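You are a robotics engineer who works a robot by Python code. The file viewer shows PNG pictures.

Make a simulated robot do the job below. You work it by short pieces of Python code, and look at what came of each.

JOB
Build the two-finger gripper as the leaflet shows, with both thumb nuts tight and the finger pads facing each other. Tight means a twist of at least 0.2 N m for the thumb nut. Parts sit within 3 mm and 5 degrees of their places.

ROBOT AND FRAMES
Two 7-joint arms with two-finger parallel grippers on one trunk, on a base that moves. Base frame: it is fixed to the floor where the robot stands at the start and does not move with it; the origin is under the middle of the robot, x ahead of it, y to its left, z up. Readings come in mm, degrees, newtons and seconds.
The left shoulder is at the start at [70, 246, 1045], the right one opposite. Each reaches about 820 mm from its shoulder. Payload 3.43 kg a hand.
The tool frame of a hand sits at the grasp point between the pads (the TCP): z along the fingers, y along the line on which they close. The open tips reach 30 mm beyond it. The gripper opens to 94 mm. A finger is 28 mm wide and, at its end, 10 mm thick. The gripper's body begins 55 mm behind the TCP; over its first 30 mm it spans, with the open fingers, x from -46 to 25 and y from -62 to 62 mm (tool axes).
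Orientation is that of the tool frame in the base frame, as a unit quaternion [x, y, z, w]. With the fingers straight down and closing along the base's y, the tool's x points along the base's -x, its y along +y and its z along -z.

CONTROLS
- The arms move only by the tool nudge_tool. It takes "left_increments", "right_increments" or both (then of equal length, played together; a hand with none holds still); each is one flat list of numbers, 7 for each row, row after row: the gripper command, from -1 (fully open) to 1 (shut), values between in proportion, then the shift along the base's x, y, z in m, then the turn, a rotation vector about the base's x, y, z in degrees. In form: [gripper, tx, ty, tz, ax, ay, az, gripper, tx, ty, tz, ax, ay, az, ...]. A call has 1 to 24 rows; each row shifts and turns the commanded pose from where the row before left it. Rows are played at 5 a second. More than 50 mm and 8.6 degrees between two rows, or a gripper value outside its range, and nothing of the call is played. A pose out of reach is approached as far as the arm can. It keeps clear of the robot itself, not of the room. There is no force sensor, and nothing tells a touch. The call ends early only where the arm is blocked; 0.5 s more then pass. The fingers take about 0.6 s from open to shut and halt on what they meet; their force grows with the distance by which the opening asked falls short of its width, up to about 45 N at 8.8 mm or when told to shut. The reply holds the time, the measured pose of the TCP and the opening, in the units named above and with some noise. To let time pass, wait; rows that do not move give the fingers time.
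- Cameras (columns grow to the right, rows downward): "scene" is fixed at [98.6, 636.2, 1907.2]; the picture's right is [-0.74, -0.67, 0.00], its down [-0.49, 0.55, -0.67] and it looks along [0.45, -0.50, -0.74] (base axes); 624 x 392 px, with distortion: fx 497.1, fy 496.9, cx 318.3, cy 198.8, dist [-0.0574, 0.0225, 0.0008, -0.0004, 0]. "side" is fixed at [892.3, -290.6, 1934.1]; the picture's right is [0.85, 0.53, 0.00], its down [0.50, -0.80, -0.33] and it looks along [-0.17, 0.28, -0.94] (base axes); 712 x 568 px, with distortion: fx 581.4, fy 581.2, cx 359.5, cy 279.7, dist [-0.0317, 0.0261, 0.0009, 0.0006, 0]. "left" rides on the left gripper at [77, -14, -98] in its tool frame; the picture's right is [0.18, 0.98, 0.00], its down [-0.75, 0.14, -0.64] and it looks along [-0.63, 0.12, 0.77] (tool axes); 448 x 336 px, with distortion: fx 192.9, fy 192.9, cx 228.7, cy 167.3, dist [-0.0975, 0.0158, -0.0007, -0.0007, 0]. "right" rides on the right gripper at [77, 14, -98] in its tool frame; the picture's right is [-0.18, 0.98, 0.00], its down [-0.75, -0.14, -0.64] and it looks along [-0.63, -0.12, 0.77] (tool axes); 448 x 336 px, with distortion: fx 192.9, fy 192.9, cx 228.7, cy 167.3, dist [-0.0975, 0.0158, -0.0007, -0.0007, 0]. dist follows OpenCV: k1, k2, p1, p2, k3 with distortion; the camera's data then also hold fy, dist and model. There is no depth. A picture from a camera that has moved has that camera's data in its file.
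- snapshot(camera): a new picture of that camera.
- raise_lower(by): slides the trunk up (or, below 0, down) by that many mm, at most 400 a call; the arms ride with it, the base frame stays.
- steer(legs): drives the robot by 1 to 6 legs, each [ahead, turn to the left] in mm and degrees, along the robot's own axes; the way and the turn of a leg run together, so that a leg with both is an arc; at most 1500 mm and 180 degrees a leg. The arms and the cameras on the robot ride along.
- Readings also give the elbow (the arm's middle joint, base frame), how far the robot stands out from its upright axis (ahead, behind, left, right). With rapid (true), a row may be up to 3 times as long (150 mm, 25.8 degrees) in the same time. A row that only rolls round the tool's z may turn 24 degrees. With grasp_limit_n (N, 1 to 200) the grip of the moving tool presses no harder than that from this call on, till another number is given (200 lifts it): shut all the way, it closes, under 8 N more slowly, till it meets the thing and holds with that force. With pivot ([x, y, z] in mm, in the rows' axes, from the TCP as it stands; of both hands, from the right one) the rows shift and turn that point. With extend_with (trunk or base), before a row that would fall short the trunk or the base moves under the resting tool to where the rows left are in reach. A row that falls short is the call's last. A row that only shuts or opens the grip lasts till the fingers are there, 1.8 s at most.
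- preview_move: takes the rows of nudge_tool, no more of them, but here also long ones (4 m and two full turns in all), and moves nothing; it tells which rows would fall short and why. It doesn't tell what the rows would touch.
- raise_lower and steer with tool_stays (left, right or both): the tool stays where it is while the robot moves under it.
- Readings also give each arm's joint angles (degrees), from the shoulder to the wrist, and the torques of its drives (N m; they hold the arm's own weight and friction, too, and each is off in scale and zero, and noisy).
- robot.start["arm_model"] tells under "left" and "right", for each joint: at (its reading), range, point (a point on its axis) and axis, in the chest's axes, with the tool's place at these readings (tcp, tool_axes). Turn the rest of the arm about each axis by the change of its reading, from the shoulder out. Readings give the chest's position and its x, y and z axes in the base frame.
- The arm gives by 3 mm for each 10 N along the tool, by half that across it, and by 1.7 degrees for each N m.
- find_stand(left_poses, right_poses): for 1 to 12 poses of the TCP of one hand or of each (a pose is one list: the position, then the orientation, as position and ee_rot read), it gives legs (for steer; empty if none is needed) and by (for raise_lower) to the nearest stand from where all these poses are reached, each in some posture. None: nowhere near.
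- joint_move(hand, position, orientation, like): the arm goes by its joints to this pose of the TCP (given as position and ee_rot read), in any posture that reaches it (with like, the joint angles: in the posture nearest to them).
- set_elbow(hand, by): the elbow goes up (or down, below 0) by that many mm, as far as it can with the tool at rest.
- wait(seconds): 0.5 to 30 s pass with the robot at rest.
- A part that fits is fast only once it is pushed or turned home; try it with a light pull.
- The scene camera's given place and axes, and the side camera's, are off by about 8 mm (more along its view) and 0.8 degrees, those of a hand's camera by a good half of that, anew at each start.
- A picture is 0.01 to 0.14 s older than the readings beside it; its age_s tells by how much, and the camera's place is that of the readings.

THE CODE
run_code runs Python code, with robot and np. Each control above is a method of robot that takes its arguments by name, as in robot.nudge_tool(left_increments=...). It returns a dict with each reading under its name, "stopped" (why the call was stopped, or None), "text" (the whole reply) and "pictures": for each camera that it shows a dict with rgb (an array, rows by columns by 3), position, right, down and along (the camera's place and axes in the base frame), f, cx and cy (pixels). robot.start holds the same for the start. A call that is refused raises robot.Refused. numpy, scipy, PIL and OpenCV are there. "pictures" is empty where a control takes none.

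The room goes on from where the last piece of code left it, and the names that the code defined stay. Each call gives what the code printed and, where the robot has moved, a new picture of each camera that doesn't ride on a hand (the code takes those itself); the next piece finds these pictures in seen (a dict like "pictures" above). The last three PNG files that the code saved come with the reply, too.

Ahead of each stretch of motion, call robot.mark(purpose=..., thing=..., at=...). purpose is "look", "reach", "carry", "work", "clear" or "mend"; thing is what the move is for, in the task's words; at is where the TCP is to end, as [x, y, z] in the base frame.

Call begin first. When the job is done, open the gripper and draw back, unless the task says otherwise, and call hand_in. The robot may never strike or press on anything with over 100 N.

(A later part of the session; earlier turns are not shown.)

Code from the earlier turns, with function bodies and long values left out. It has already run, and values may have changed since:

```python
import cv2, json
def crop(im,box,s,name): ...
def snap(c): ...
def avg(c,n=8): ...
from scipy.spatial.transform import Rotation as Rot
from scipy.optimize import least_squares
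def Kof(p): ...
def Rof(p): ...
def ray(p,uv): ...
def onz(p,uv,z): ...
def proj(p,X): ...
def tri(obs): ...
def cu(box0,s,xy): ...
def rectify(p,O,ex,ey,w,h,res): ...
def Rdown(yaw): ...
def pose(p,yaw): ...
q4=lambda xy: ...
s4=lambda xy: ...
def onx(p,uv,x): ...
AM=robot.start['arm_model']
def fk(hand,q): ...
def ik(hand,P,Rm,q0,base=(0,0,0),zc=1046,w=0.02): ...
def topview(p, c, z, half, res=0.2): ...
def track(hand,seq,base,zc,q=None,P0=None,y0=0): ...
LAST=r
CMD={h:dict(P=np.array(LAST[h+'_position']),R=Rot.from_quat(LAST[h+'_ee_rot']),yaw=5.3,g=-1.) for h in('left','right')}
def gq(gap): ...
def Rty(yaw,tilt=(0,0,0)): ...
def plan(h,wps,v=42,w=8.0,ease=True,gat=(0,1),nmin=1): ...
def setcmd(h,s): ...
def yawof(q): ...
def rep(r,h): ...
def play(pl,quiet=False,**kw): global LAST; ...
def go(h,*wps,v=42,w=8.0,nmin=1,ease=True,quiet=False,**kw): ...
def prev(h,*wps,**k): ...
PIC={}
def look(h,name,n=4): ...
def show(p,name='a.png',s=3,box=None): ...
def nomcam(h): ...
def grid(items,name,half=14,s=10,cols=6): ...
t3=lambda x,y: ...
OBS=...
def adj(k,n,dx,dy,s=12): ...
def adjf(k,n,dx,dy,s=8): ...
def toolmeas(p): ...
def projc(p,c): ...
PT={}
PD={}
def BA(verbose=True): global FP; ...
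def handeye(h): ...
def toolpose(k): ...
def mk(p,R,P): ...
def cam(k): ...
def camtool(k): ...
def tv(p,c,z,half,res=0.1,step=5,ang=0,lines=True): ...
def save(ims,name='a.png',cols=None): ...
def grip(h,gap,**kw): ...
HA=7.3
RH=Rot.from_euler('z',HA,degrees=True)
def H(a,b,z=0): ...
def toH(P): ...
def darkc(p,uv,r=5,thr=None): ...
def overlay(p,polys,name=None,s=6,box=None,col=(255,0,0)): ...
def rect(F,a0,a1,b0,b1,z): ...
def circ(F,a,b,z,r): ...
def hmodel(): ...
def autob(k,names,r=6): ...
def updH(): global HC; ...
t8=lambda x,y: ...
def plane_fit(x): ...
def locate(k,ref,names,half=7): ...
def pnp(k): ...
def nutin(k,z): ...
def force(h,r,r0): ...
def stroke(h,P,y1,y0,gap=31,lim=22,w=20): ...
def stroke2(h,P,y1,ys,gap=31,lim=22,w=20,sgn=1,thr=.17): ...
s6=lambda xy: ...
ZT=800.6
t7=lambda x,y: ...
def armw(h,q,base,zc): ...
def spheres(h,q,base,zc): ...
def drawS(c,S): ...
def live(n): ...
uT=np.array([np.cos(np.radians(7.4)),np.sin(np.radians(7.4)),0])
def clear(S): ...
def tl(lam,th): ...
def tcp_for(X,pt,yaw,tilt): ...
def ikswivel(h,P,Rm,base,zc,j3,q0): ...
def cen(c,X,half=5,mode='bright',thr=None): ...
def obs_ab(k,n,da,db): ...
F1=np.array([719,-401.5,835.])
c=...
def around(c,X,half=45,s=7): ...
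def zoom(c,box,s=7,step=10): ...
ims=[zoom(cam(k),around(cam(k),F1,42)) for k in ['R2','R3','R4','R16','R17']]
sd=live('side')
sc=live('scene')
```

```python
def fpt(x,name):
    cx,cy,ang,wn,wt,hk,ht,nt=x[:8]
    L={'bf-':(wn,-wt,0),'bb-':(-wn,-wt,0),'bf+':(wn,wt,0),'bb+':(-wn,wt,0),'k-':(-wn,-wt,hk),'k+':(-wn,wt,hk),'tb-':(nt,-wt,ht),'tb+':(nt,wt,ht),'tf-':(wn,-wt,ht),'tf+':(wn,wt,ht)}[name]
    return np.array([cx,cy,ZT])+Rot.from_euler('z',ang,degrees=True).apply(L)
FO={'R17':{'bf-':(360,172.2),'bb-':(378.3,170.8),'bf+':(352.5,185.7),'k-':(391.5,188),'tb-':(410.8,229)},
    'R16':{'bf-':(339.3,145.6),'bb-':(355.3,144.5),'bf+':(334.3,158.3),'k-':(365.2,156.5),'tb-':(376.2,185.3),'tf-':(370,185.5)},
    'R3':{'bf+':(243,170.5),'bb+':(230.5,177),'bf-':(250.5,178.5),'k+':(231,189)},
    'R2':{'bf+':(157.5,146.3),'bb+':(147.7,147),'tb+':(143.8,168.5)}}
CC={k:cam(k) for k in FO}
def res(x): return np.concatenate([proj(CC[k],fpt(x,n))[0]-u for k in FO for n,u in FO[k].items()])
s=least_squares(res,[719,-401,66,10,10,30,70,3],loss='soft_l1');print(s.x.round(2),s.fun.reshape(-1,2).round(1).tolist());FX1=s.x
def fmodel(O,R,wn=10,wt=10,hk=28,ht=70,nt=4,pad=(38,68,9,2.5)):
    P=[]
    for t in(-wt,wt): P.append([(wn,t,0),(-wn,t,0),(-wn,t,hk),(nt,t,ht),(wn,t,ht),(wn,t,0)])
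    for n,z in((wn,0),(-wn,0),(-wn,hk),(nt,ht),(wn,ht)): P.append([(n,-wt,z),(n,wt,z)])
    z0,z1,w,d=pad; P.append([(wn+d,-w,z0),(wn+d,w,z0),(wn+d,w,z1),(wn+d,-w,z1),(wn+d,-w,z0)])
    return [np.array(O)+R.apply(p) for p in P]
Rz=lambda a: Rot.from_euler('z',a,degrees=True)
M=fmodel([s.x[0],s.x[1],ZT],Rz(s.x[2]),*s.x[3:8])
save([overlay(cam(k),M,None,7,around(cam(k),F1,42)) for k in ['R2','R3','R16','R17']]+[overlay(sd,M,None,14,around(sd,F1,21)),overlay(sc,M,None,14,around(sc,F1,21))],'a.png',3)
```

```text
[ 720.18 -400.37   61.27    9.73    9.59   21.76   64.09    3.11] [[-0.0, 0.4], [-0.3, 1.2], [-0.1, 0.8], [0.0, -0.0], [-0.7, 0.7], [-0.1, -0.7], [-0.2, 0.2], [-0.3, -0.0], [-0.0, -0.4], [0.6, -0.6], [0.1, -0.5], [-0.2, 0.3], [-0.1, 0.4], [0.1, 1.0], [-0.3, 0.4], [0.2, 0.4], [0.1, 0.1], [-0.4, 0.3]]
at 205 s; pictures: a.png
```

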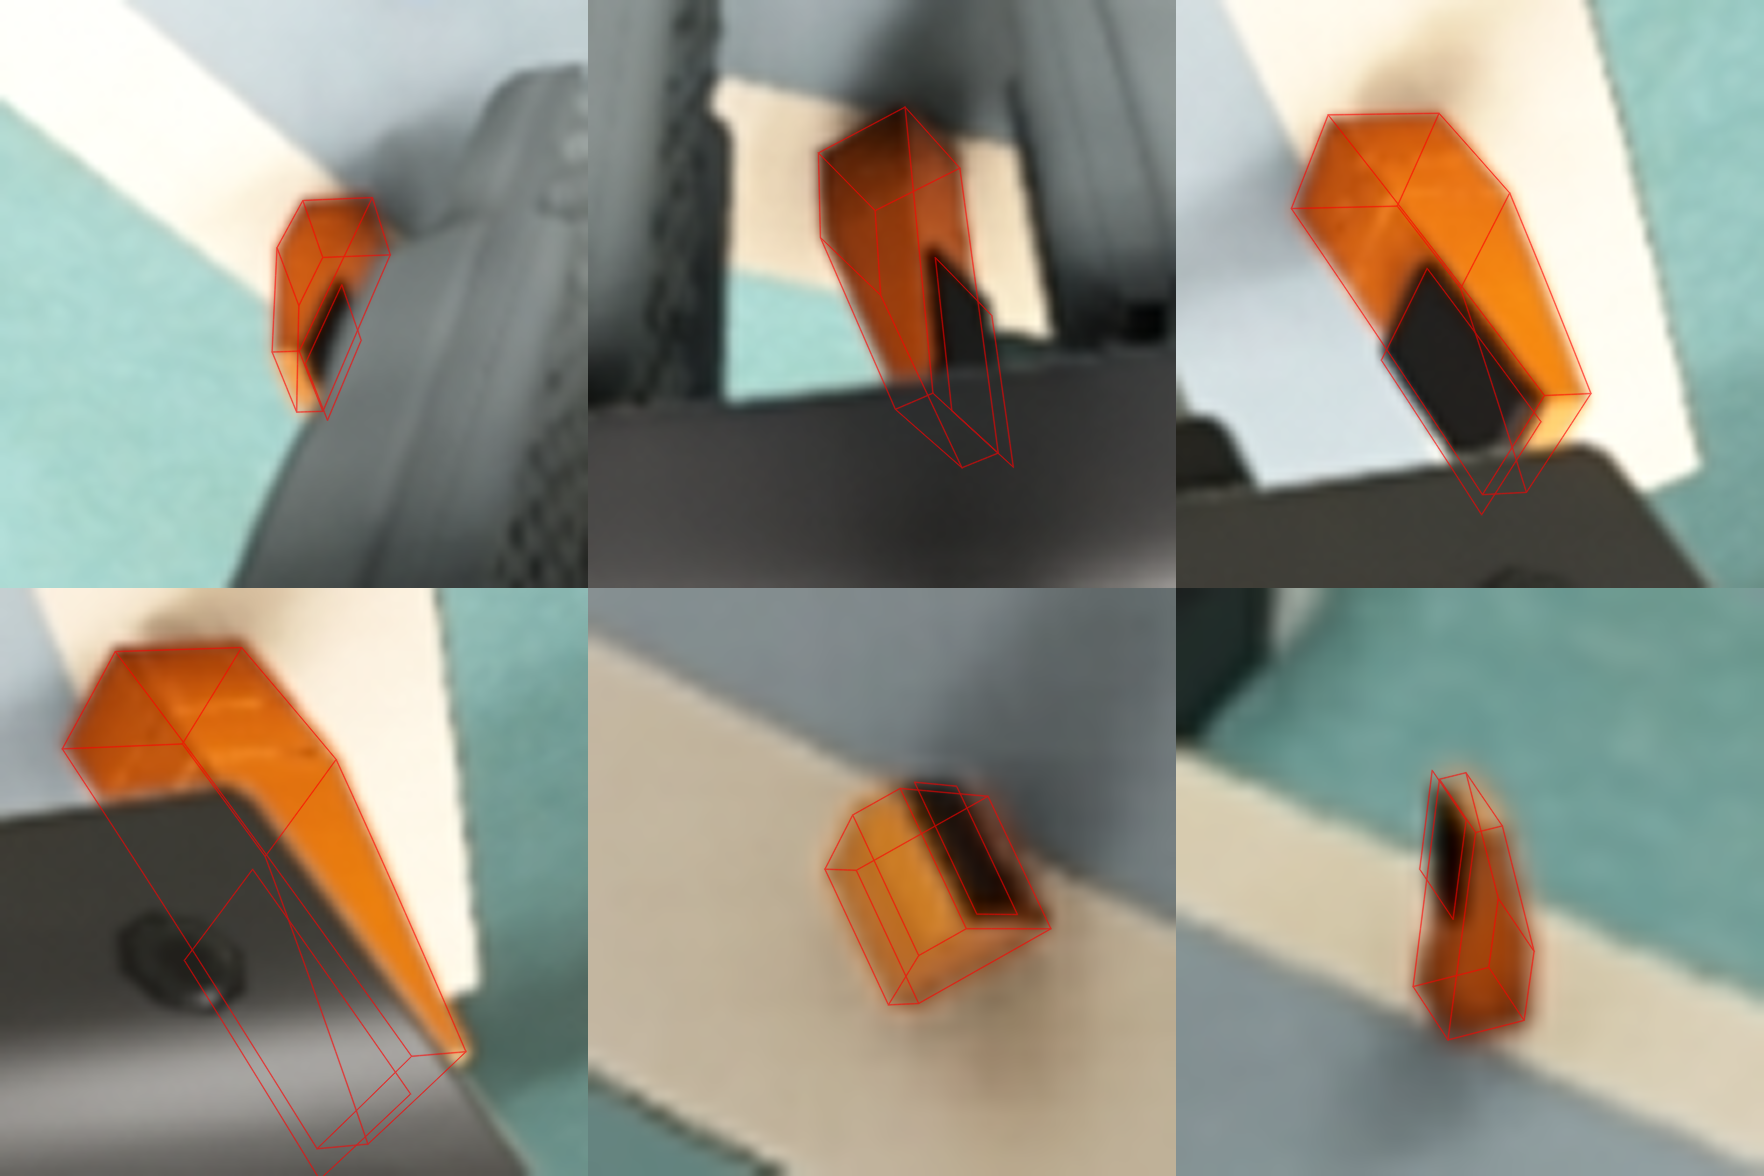

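```python
F1=np.array([720.2,-400.4,ZT]); A1=61.3
prev('right',((745,60,1000),0,40),((725,-330,975),55,42),((720,-400,910),A1,42),((720,-400,845),A1,42))
qL=np.array(LAST['left_joint angles'])
FDIM=(9.8,9.7,22,64,3.2,(36,62,8.5,2.2))
def scan(P,yaw,tilt,base,zc,q0=qL,j3s=(-30,-10,10,30,50,70,90)):
    for j3 in j3s:
        best=None
        for s in (q0,[100,20,j3,60,0,60,-60],[100,20,j3,60,90,-40,-150],[100,20,j3,60,-60,-40,30]):
            q,e=ikswivel('left',P,Rty(yaw,tilt).as_matrix(),base,zc,j3,np.array(s,float))
            if e<1.5:
                print('   j3',j3,q.round(),clear(spheres('left',q,base,zc))); break
print(AM['left']['range'])
for base,zc in (((485,33.4,5.2),1050),):
    print(base,zc)
    print('knob');scan(tcp_for([1133,102,811],(-8,0,24),138,tl(138,40)),138,tl(138,40),base,zc)
    print('place');scan(tcp_for(H(0,0,25),(-8,0,24),7.3,tl(7.3,40)),7.3,tl(7.3,40),base,zc)
    print('f2');scan(tcp_for([1132.6,-24.6,840],(0,0,18),120,tl(120,62)),120,tl(120,62),base,zc)
```

```text
every row is in reach
[[-66.0, 170.0], [-23.0, 147.0], [-147.0, 147.0], [2.0, 144.0], [-164.0, 164.0], [-164.0, 164.0], [-172.0, 172.0]]
(485, 33.4, 5.2) 1050
knob
   j3 -10 [127. -23.  -1.  80.  91. -35.  95.] (np.float64(36.0), 13, np.float64(16.0), np.float64(51.0))
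   j3 10 [120.   6.  31.  80. 164.  15. -36.] (np.float64(39.0), 15, np.float64(16.0), np.float64(51.0))
   j3 30 [120.   6.  31.  80. 164.  15. -37.] (np.float64(39.0), 15, np.float64(16.0), np.float64(51.0))
   j3 50 [109.  18.  50.  80. 108.  26.  -3.] (np.float64(39.0), 15, np.float64(16.0), np.float64(51.0))
   j3 70 [96. 25. 70. 80. 82. 40. -1.] (np.float64(39.0), 15, np.float64(16.0), np.float64(51.0))
   j3 90 [82. 27. 90. 80. 64. 53. -6.] (np.float64(39.0), 15, np.float64(16.0), np.float64(51.0))
place
   j3 10 [ 159.   10.   31.  127.  158.   87. -172.] (np.float64(116.0), 15, np.float64(267.0), np.float64(153.0))
   j3 30 [ 159.    9.   32.  127.  158.   87. -172.] (np.float64(115.0), 15, np.float64(267.0), np.float64(153.0))
   j3 50 [ 138.   32.   50.  127.  131.   93. -147.] (np.float64(115.0), 15, np.float64(267.0), np.float64(153.0))
   j3 70 [ 117.   42.   70.  127.  113.  103. -137.] (np.float64(115.0), 15, np.float64(267.0), np.float64(153.0))
   j3 90 [  96.   45.   90.  127.   97.  116. -133.] (np.float64(115.0), 15, np.float64(267.0), np.float64(153.0))
f2
   j3 -10 [ 119.  -23.    5.   71.  -88.   48. -139.] (np.float64(-7.0), 12, np.float64(26.0), np.float64(36.0))
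   j3 10 [ 118.  -19.   10.   71.  -90.   45. -140.] (np.float64(-4.0), 12, np.float64(27.0), np.float64(36.0))
   j3 30 [ 112.   -4.   30.   71. -109.   28. -135.] (np.float64(12.0), 12, np.float64(27.0), np.float64(36.0))
   j3 50 [ 96.  13.  62.  71. 164.  13. -70.] (np.float64(23.0), 13, np.float64(27.0), np.float64(37.0))
   j3 70 [ 90.  15.  70.  71. 136.  15. -51.] (np.float64(25.0), 15, np.float64(27.0), np.float64(36.0))
   j3 90 [ 77.  17.  90.  71.  97.  26. -34.] (np.float64(25.0), 15, np.float64(27.0), np.float64(36.0))
at 205 s; pictures: scene, side
```

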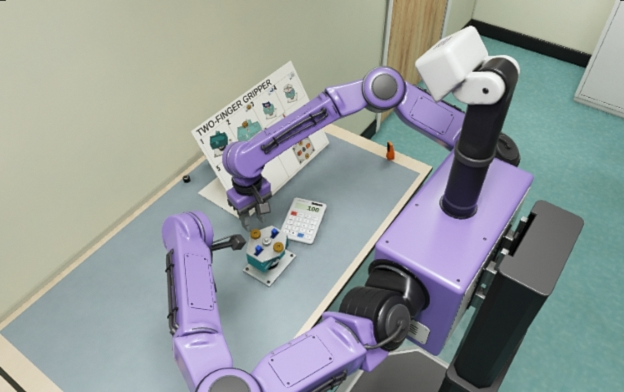

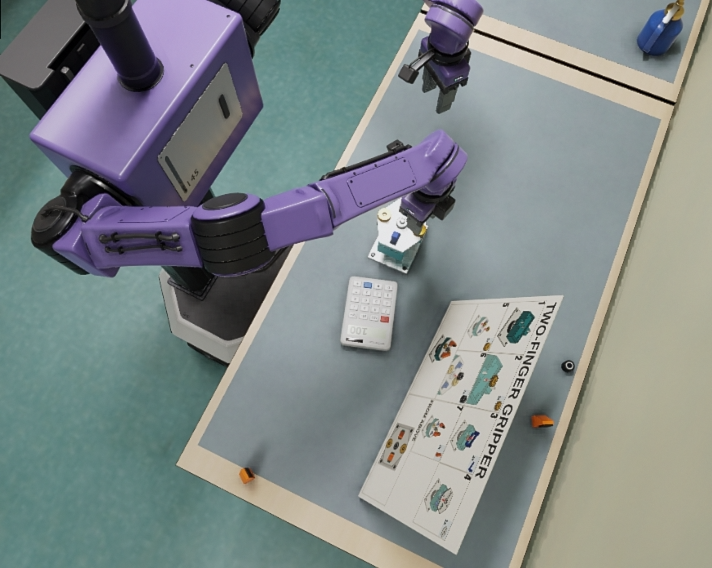

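```python
robot.mark(purpose='reach',thing='finger',at=[720,-400,845])
go('right',((746,60,985),2,36),((724,-340,965),56,42),((720,-399.5,915),A1,42),v=46)
look('right','R28',5)
M=fmodel(F1,Rz(A1),*FDIM)
c=cam('R28'); show('R28','b.png',2.5); overlay(c,M,'a.png',9,around(c,F1+[0,0,35],50))
```

```text
right t 208.0 cmd [ 720.  -399.5  915. ] 61.3 err [ 0.9 -1.3 -0.1] [ 0.2 -0.1  0.4] gap 42.2 q [136.3, 91.9, 37.9, 110.4, -61.4, -102.2, -5.1] tq [7.97, -8.49, 8.55, 0.1, -0.07, -0.09, 0.14]
at 208 s; pictures: scene, side, b.png, a.png
```

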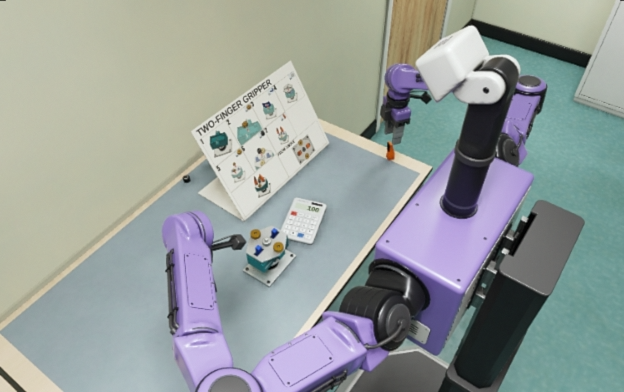

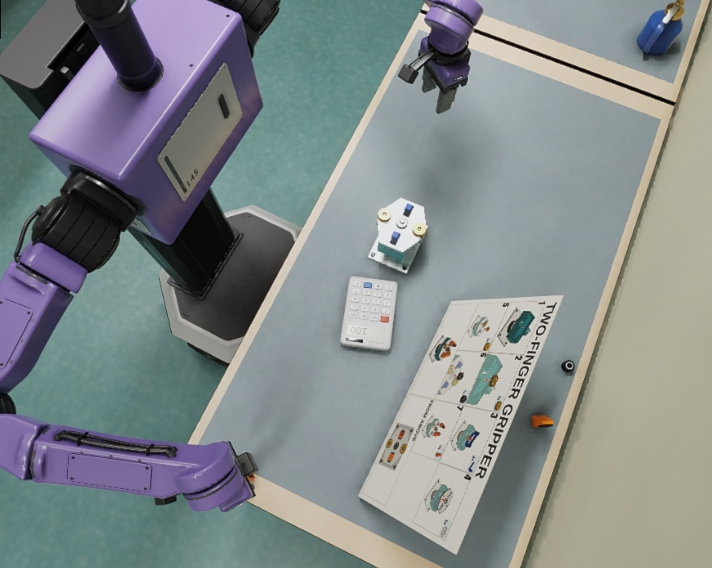

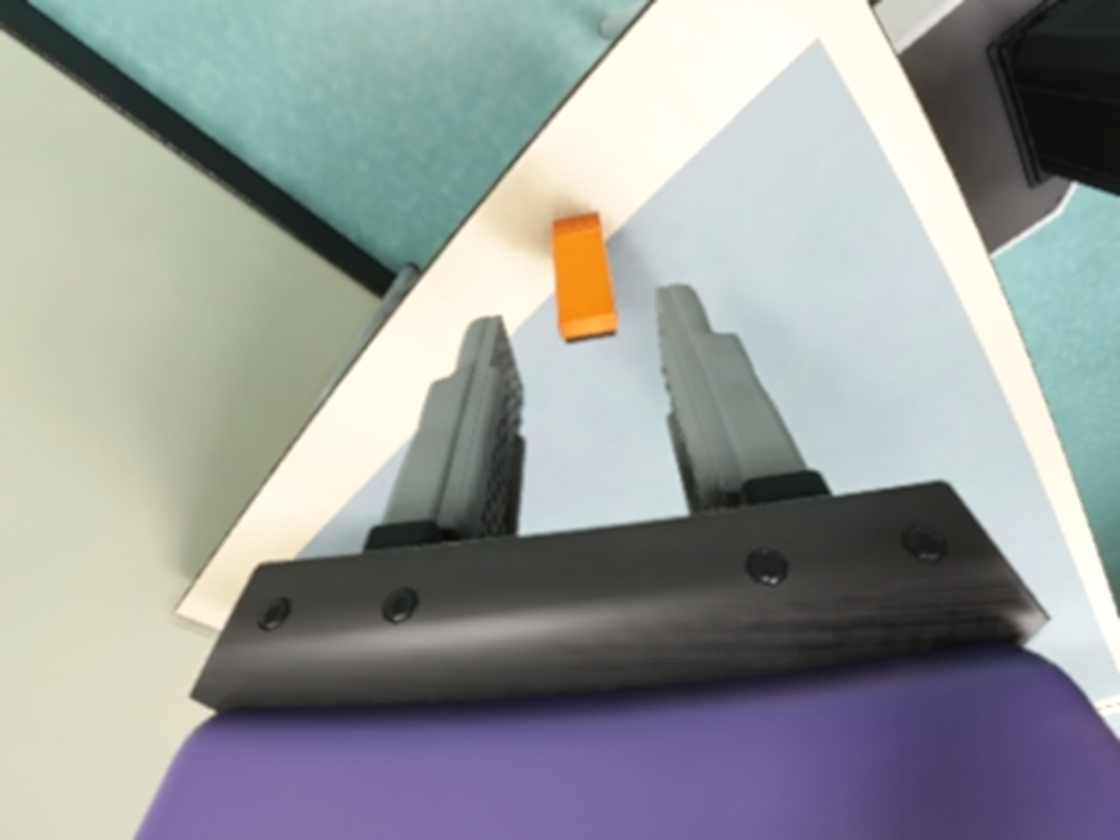

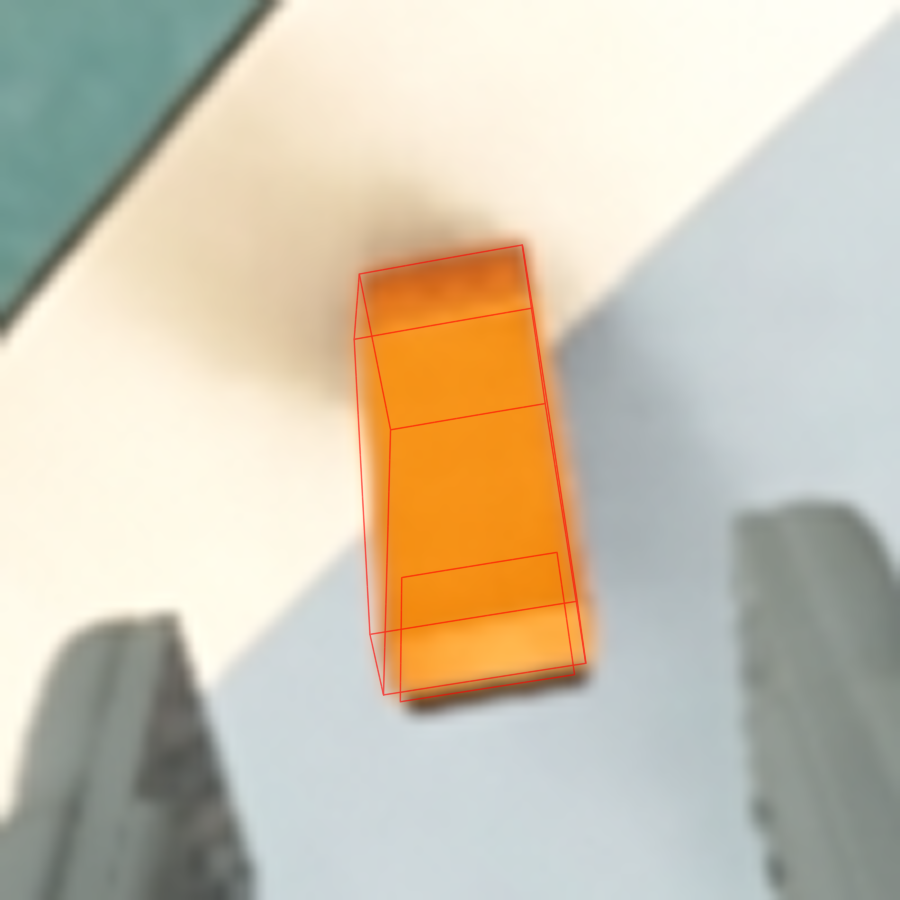

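```python
go('right',((718.9,-399.0,845),A1,30),v=30)
look('right','R29',4)
grip('right',0,grasp_limit_n=45)
look('right','R30',5)
F1=np.array([719.6,-400.1,ZT]);M=fmodel(F1,Rz(A1),*FDIM)
save([overlay(cam(k),M,None,7,(175,90,295,215)) for k in ('R29','R30')],'a.png')
```

```text
right t 209.5 cmd [ 718.9 -399.   845. ] 61.3 err [ 0.1 -0.5 -0.2] [0.2 0.1 0.3] gap 30.3 q [129.6, 86.8, 31.0, 107.4, -69.5, -84.1, -11.9] tq [8.98, -7.45, 8.37, 0.06, -0.09, -0.02, 0.11] 
right t 210.1 cmd [ 718.9 -399.   845. ] 61.3 err [-0.3 -1.   0.6] [0.2 0.1 0.3] gap 21.1 q [129.7, 86.9, 31.0, 107.4, -69.4, -84.3, -11.9] tq [8.64, -8.44, 8.11, -0.07, -0.05, 0.06, 0.11]
at 210 s; pictures: scene, side, a.png
```

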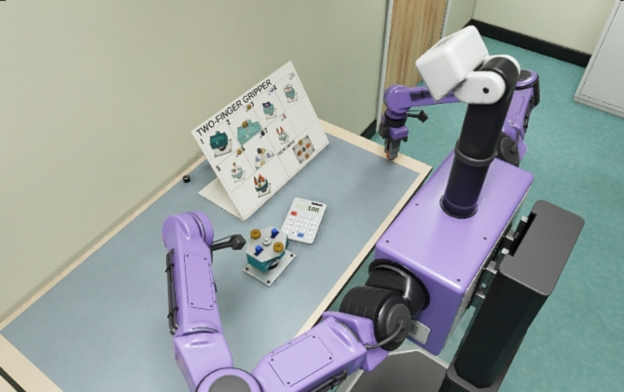

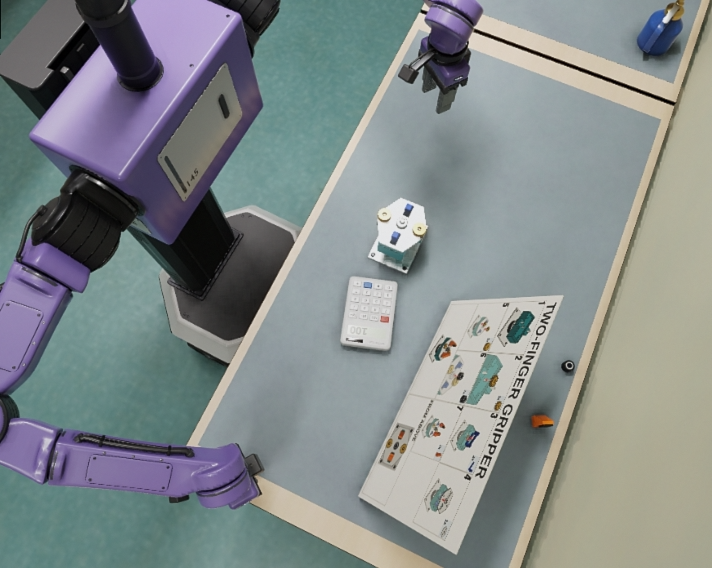

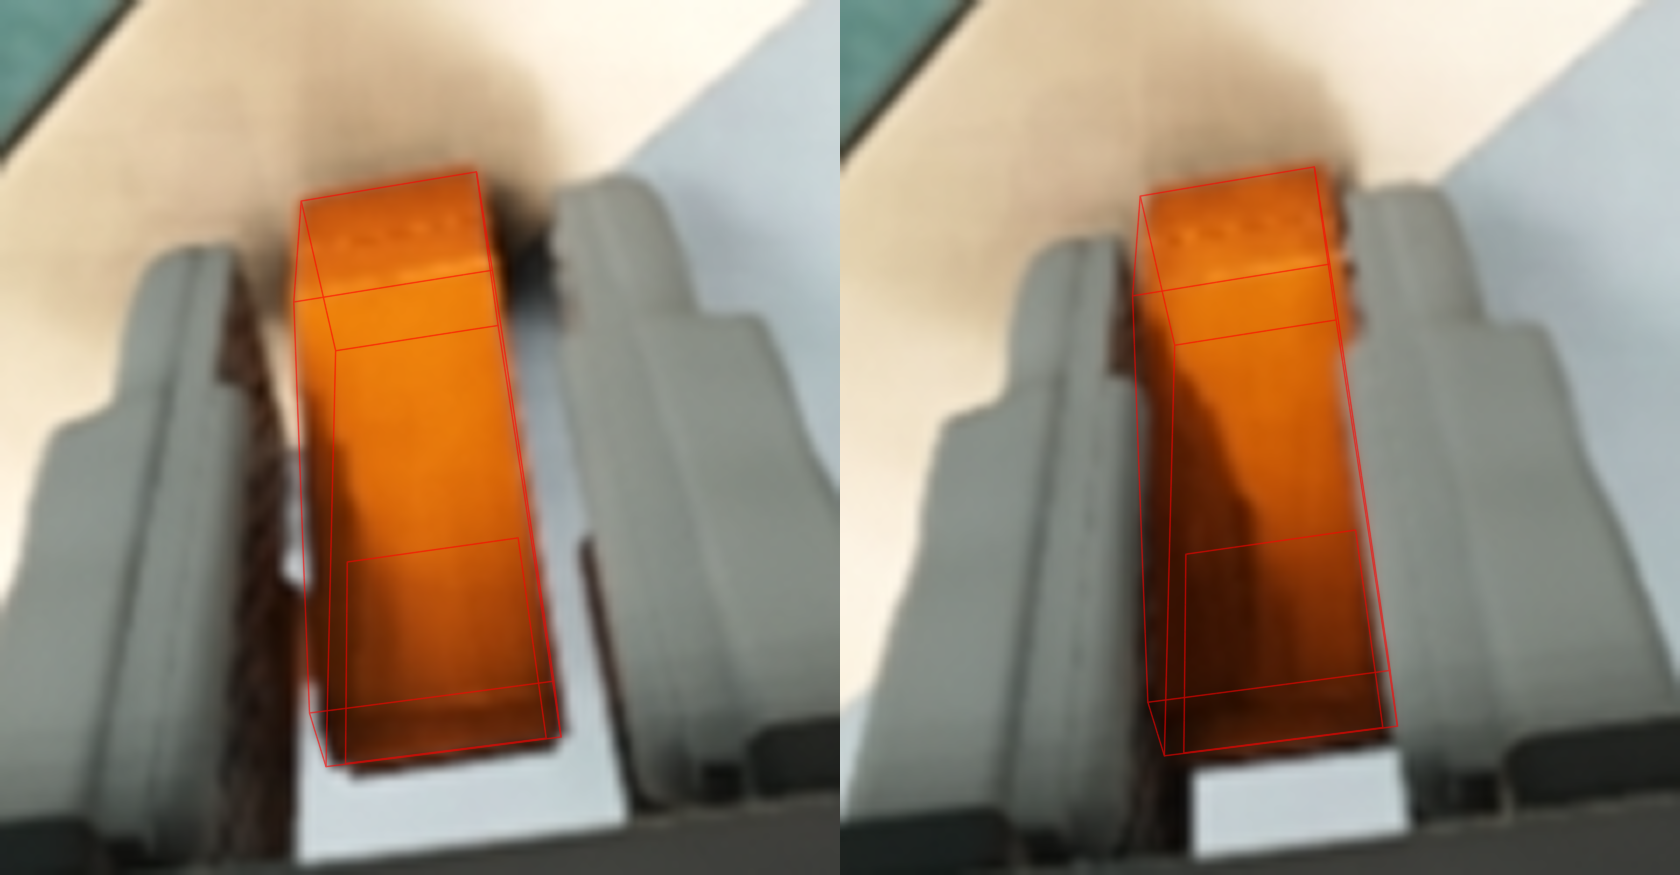

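```python
robot.mark(purpose='carry',thing='finger',at=[672,-438,1000])
go('right',((718,-400,885),A1),((672,-438,1000),A1+4),v=40)
look('right','R31',5)
show('R31','a.png',7,(175,90,295,215))
for n in ['left','right']:
    S=spheres(n,LAST[n+'_joint angles'],(485,33.4,5.2),1050); print(n,clear(S),S[:,:3].min(0).round(),S[:,:3].max(0).round())
print(LAST['text'][-700:])
```

```text
right t 211.8 cmd [ 672. -438. 1000.] 65.3 err [ 1.1 -2.3 -0.6] [-0.1 -0.2  0. ] gap 21.1 q [132.4, 104.6, 61.2, 115.7, -44.4, -133.4, 2.6] tq [5.68, -9.29, 8.47, 0.28, 0.05, -0.07, 0.19] 
left (np.float64(226.0), 26, np.float64(205.0), np.float64(165.0)) [532. 285. 986.] [ 913.  564. 1117.]
right (np.float64(93.0), 24, np.float64(287.0), np.float64(145.0)) [ 577. -494.  975.] [ 937. -206. 1095.]
-119.8]
left_joint torques: [10.4, -7.53, 10.34, -1.27, -0.03, 0.04, 0.12]
left_elbow: [356.8, 543.6, 1211.5]
right_position: [673.1, -440.3, 999.4]
right_ee_rot: [-0.54, 0.842, -0.002, 0.001]
right_finger_gap: 21.1
right_joint angles: [132.4, 104.6, 61.2, 115.7, -44.4, -133.4, 2.6]
right_joint torques: [5.68, -9.29, 8.47, 0.28, 0.05, -0.07, 0.19]
right_elbow: [356.8, -511.0, 1103.5]
right joints allow a turn about the tool's z of: [170.0, -190.0]
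trunk travel left (down, up): [-726.0, 114.0]
robot x, y, heading: [262.7, 13.1, 5.2]
stands out: [472.0, 272.0, 595.0, 595.0]
chest position: [263.3, 12.1, 1144.6]
chest axes: [[0.9957, 0.0926, -0.0001], [-0.0926, 0.9957, 0.0], [0.0001, 0.0, 1.0]]
at 212 s; pictures: scene, side, a.png
```

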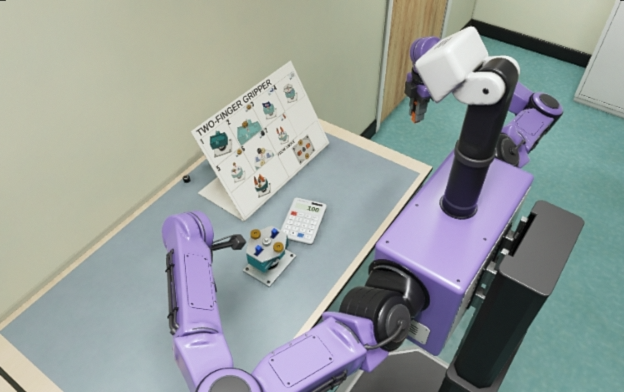

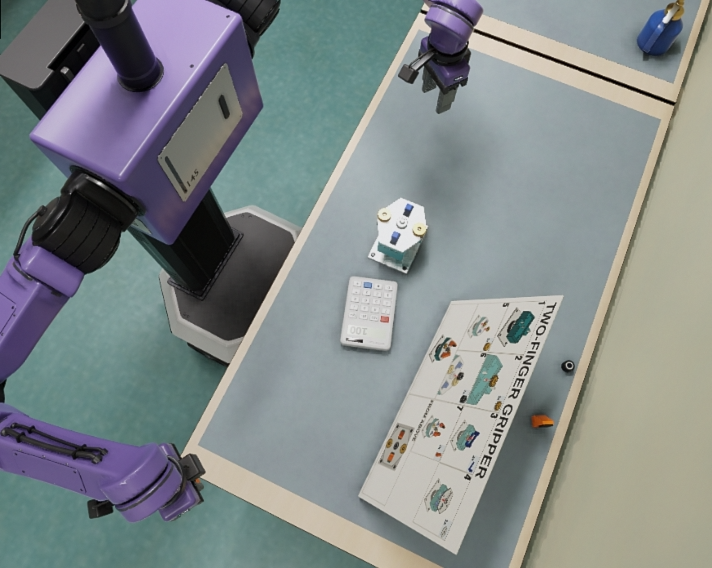

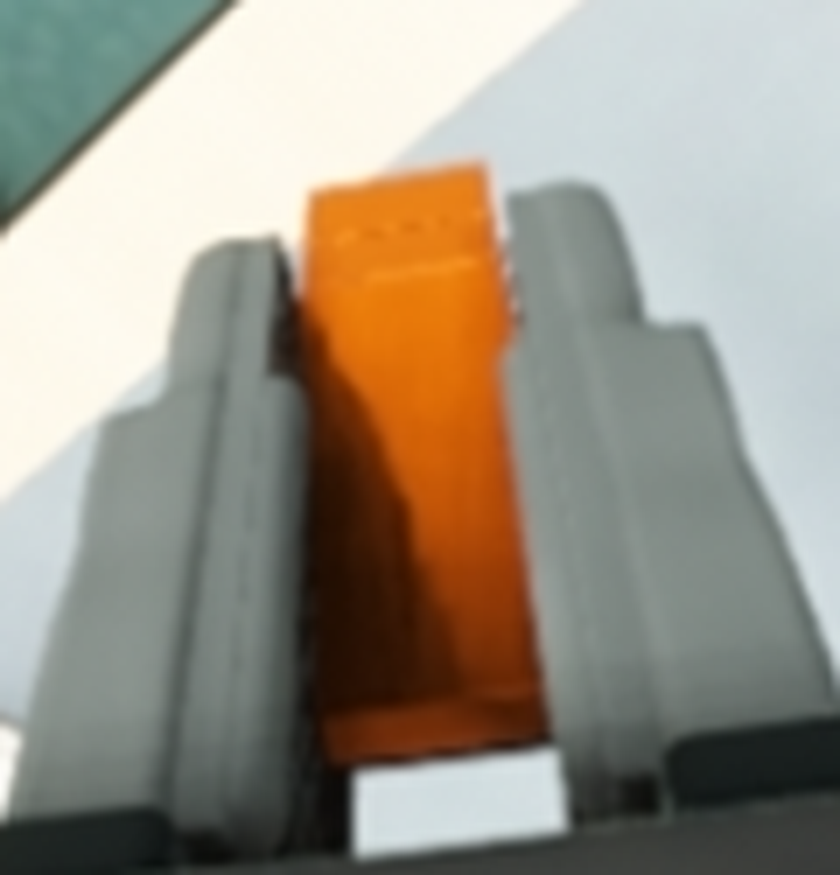

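```python
robot.mark(purpose='reach',thing='knob',at=[1122,108,834])
r1=robot.steer(legs=[[223,0]]); print(r1['stopped'],r1['robot x, y, heading'],r1['left_position'],r1['right_position'])
if not r1['stopped']:
    r1=robot.raise_lower(by=-95); print(r1['text'])
LAST=r1
```

```text
None [482.2, 33.1, 5.2] [872.2, 401.5, 1011.1] [894.6, -419.4, 1000.4]
clock: 215.8
left_position: [871.7, 402.1, 916.8]
left_ee_rot: [-0.498, 0.867, 0.0, -0.001]
left_finger_gap: 44.2
left_joint angles: [147.7, 74.4, 37.6, 120.4, 70.2, 105.5, -119.9]
left_joint torques: [10.36, -8.56, 9.93, -1.64, 0.03, -0.02, 0.07]
left_elbow: [578.5, 563.4, 1116.8]
right_position: [895.2, -420.1, 905.6]
right_ee_rot: [-0.54, 0.842, -0.002, 0.001]
right_finger_gap: 21.1
right_joint angles: [132.2, 104.3, 61.5, 115.6, -44.1, -133.6, 2.7]
right_joint torques: [5.68, -9.2, 8.27, 0.29, 0.0, -0.06, 0.15]
right_elbow: [581.7, -492.6, 1008.7]
trunk travel left (down, up): [-630.0, 210.0]
robot x, y, heading: [482.2, 33.1, 5.2]
stands out: [472.0, 272.0, 595.0, 595.0]
chest position: [486.3, 33.0, 1048.7]
chest axes: [[0.9958, 0.0917, -0.0002], [-0.0917, 0.9958, 0.0001], [0.0002, 0.0, 1.0]]
at 216 s; pictures: scene, side
```

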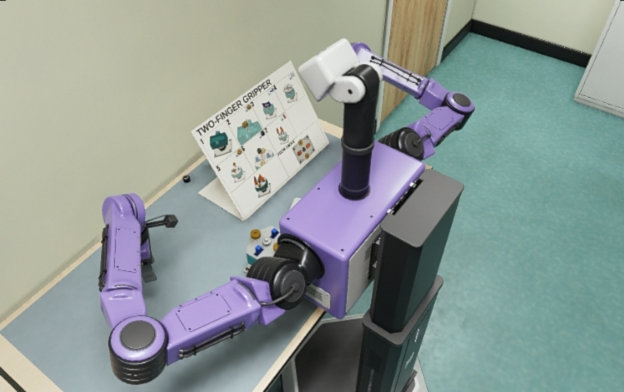

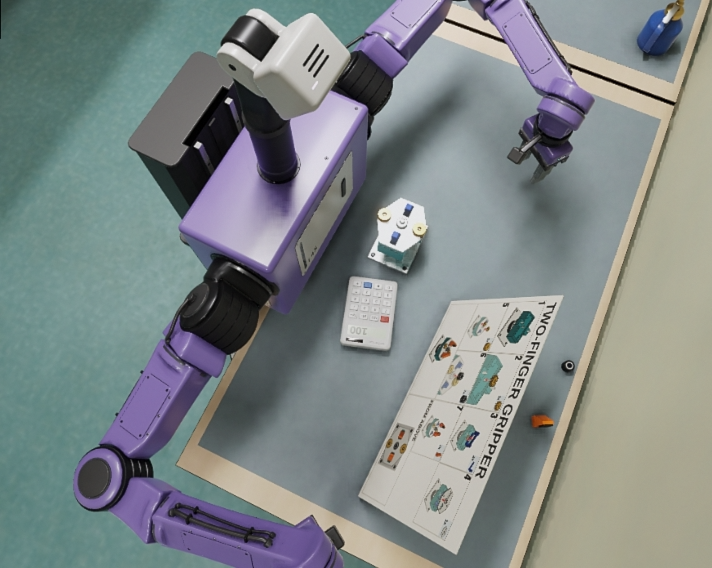

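```python
CMD['left']['P']=np.array([872.2,400.4,915.5]); CMD['right']['P']=np.array([894.2,-417.6,905.5])
BASE=(485.5,33.0,5.25); ZC=1050
def sim(h,wps,q0=None,j3=None,v=60,w=12):
    rows,S=plan(h,wps,v,w,ease=False); q=np.array(LAST[h+'_joint angles'] if q0 is None else q0,float)
    for i,s in enumerate(S):
        R=Rty(s[3],s[5:]).as_matrix()
        if j3 is None: q,e,_=ik(h,s[:3],R,q,BASE,ZC)
        else: q,e=ikswivel(h,s[:3],R,BASE,ZC,np.interp(i,[0,len(S)*.5],[LAST[h+'_joint angles'][2],j3]),q)
        print(s[:4].round(),q.round(),round(e,1),[int(x) for x in clear(spheres(h,q,BASE,ZC))])
def now(h):
    q=LAST[h+'_joint angles']; S=spheres(h,q,BASE,ZC); P=armw(h,q,BASE,ZC)[0]; S[-12:,:3]+=np.array(LAST[h+'_position'])-P
    print('clear(leaflet,idx,wall,table)',[int(x) for x in clear(S)],'elbow',LAST[h+'_elbow'])
TK=tl(138,40); GK=tcp_for([1133,102,811],(-8,0,24),138,TK); zt=Rty(138,TK).apply([0,0,1]); PRE=GK-zt*50+[0,0,15]
print(GK,PRE)
W=[((1020,250,905),118,40,tl(138,30)),(PRE,138,40,TK),(GK,138)]
sim('left',W); print(); sim('left',W,j3=65)
prev('left',*W)
```

```text
[1126.09  108.22  834.53] [1102.21  129.73  887.83]
[892. 380. 914.  68.] [ 142.   71.   42.  119.   75.   97. -106.] 0.0 [197, 26, 188, 160]
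[912. 360. 913.  76.] [138.  68.  45. 118.  79.  90. -94.] 0.0 [172, 26, 172, 155]
[932. 340. 911.  83.] [134.  66.  48. 116.  82.  84. -83.] 0.0 [149, 26, 157, 151]
[952. 319. 910.  91.] [130.  63.  51. 115.  84.  77. -71.] 0.0 [129, 26, 142, 147]
[972. 299. 908.  99.] [127.  60.  54. 113.  86.  71. -60.] 0.0 [112, 26, 128, 143]
[992. 279. 907. 107.] [123.  57.  56. 111.  87.  65. -49.] 0.0 [99, 26, 114, 140]
[1012.  259.  906.  115.] [120.  55.  59. 109.  88.  59. -38.] 0.0 [90, 26, 102, 135]
[1039.  222.  901.  123.] [115.  48.  61. 104.  88.  53. -25.] 0.0 [72, 26, 84, 126]
[1071.  175.  894.  130.] [110.  40.  64.  98.  87.  46. -12.] 0.0 [53, 18, 64, 115]
[1103.  129.  885.  138.] [106.  31.  66.  89.  86.  41.  -0.] 0.0 [34, 18, 36, 102]
[1126.  108.  835.  138.] [99. 24. 66. 80. 86. 37. -0.] 0.0 [39, 15, 16, 51]

[892. 380. 914.  68.] [ 146.   70.   38.  119.   77.   95. -106.] 0.0 [197, 26, 188, 160]
[912. 360. 913.  76.] [140.  68.  43. 118.  80.  89. -94.] 0.0 [172, 26, 172, 155]
[932. 340. 911.  83.] [135.  65.  48. 116.  82.  83. -83.] 0.0 [149, 26, 157, 151]
[952. 319. 910.  91.] [129.  63.  53. 115.  83.  78. -72.] 0.0 [129, 26, 142, 147]
[972. 299. 908.  99.] [124.  61.  58. 113.  84.  73. -60.] 0.0 [112, 26, 128, 143]
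[992. 279. 907. 107.] [118.  59.  63. 111.  83.  68. -50.] 0.0 [99, 26, 114, 140]
[1012.  259.  906.  115.] [114.  56.  65. 109.  84.  63. -39.] 0.0 [90, 26, 102, 135]
[1039.  222.  901.  123.] [112.  49.  65. 104.  85.  55. -26.] 0.0 [72, 26, 84, 126]
[1071.  175.  894.  130.] [110.  40.  65.  98.  86.  47. -12.] 0.0 [53, 18, 64, 115]
[1103.  129.  885.  138.] [107.  31.  65.  89.  88.  40.   0.] 0.0 [34, 18, 36, 102]
[1126.  108.  835.  138.] [99. 24. 65. 80. 87. 36. -0.] 0.0 [39, 15, 16, 51]
every row is in reach
at 216 s; pictures: scene, side
```

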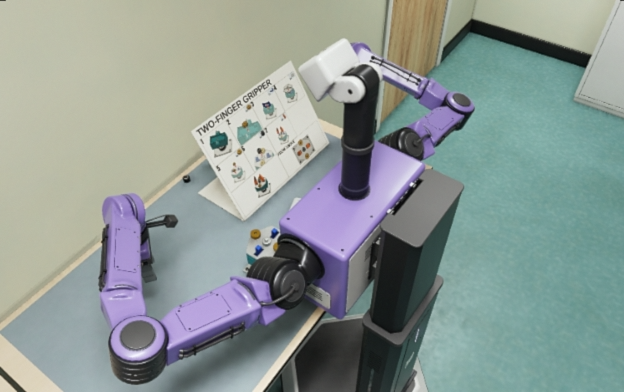

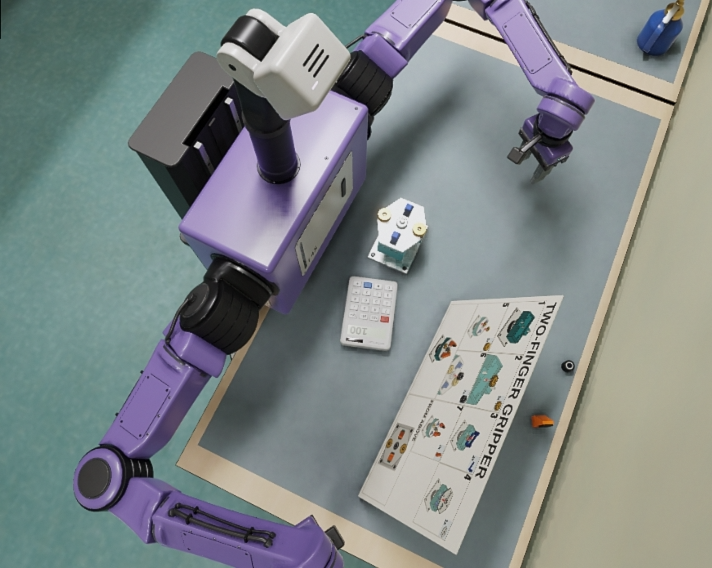

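```python
go('left',((1010,262,905),115,40,tl(138,28)),((1075,165,892),135,40,tl(138,39)),v=42,w=8)
now('left')
look('left','L35',5); show('L35','a.png',3)
```

```text
left t 219.5 cmd [1075.  165.  892.] 135.0 err [ 0.1  0.5 -1.7] [ 0.1 -0.2 -0.2] gap 40.3 q [109.8, 39.5, 63.7, 98.4, 85.9, 42.1, -3.8] tq [16.35, -1.45, 11.1, -1.45, -0.21, -0.62, 0.14] 
clear(leaflet,idx,wall,table) [46, 18, 61, 108] elbow [750.4, 471.2, 1118.4]
at 220 s; pictures: scene, side, a.png
```

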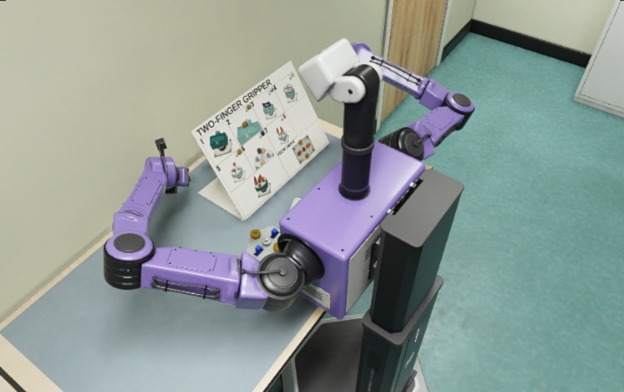

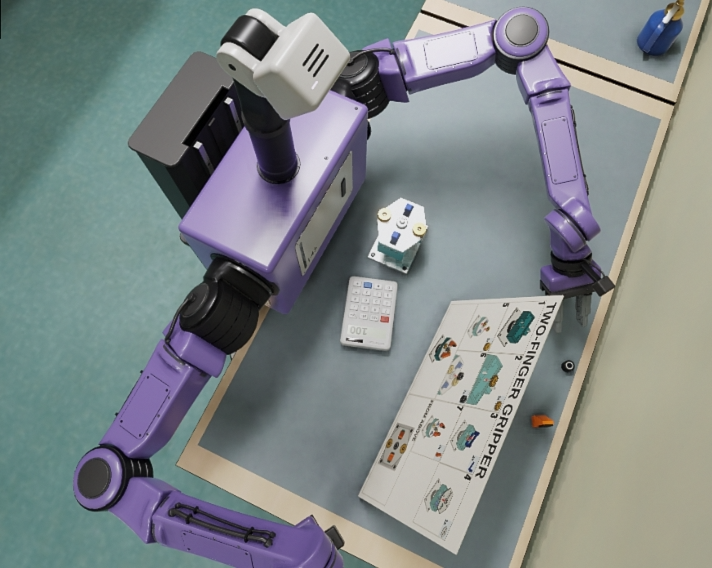

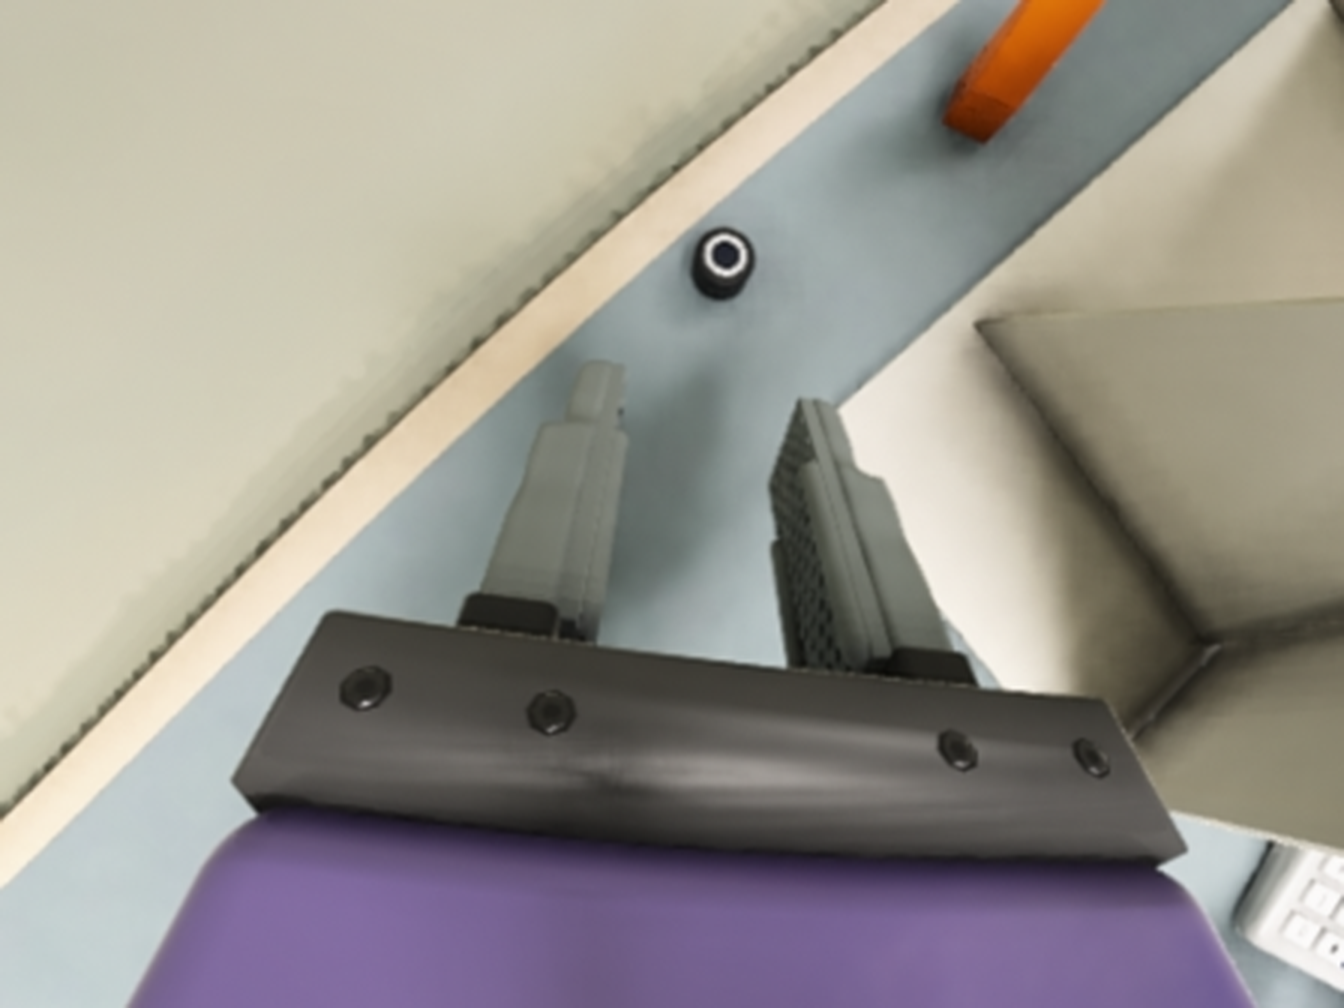

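```python
c=cam('L35')
print('fin foot back',onz(c,(326,107.5),ZT+3).round(1),'fin foot front',onz(c,(402,215),ZT+3).round(1))
for u in [(100,198),(200,105),(290,4)]: X=onz(c,u,ZT); print('edge',X.round(),X@uT)
for u in [(280,135),(428,1)]: X=onz(c,u,ZT+3); print('foot edge',X.round(),X@uT)
save([zoom(c,(220,65,262,107),18,5),zoom(c,(305,0,375,70),10.8,5)[:756,:756]],'a.png')
sd=live('side')
save([zoom(sd,around(sd,[1133,102,808],14),27,5),zoom(sd,around(sd,[1133,-24,830],21),18,5)],'b.png')
show('L35','c.png',6,(290,0,448,240))
```

```text
fin foot back [1062.1   29.7  803.6] fin foot front [889.4  16.  803.6]
edge [1127.  297.  801.] 1156.2532011790524
edge [1146.  149.  801.] 1155.4703296468483
edge [1189.  -13.  801.] 1177.2091283909754
foot edge [1068.   95.  804.] 1071.2080604597036
foot edge [1096. -196.  804.] 1062.1034468658215
at 220 s; pictures: a.png, b.png, c.png
```

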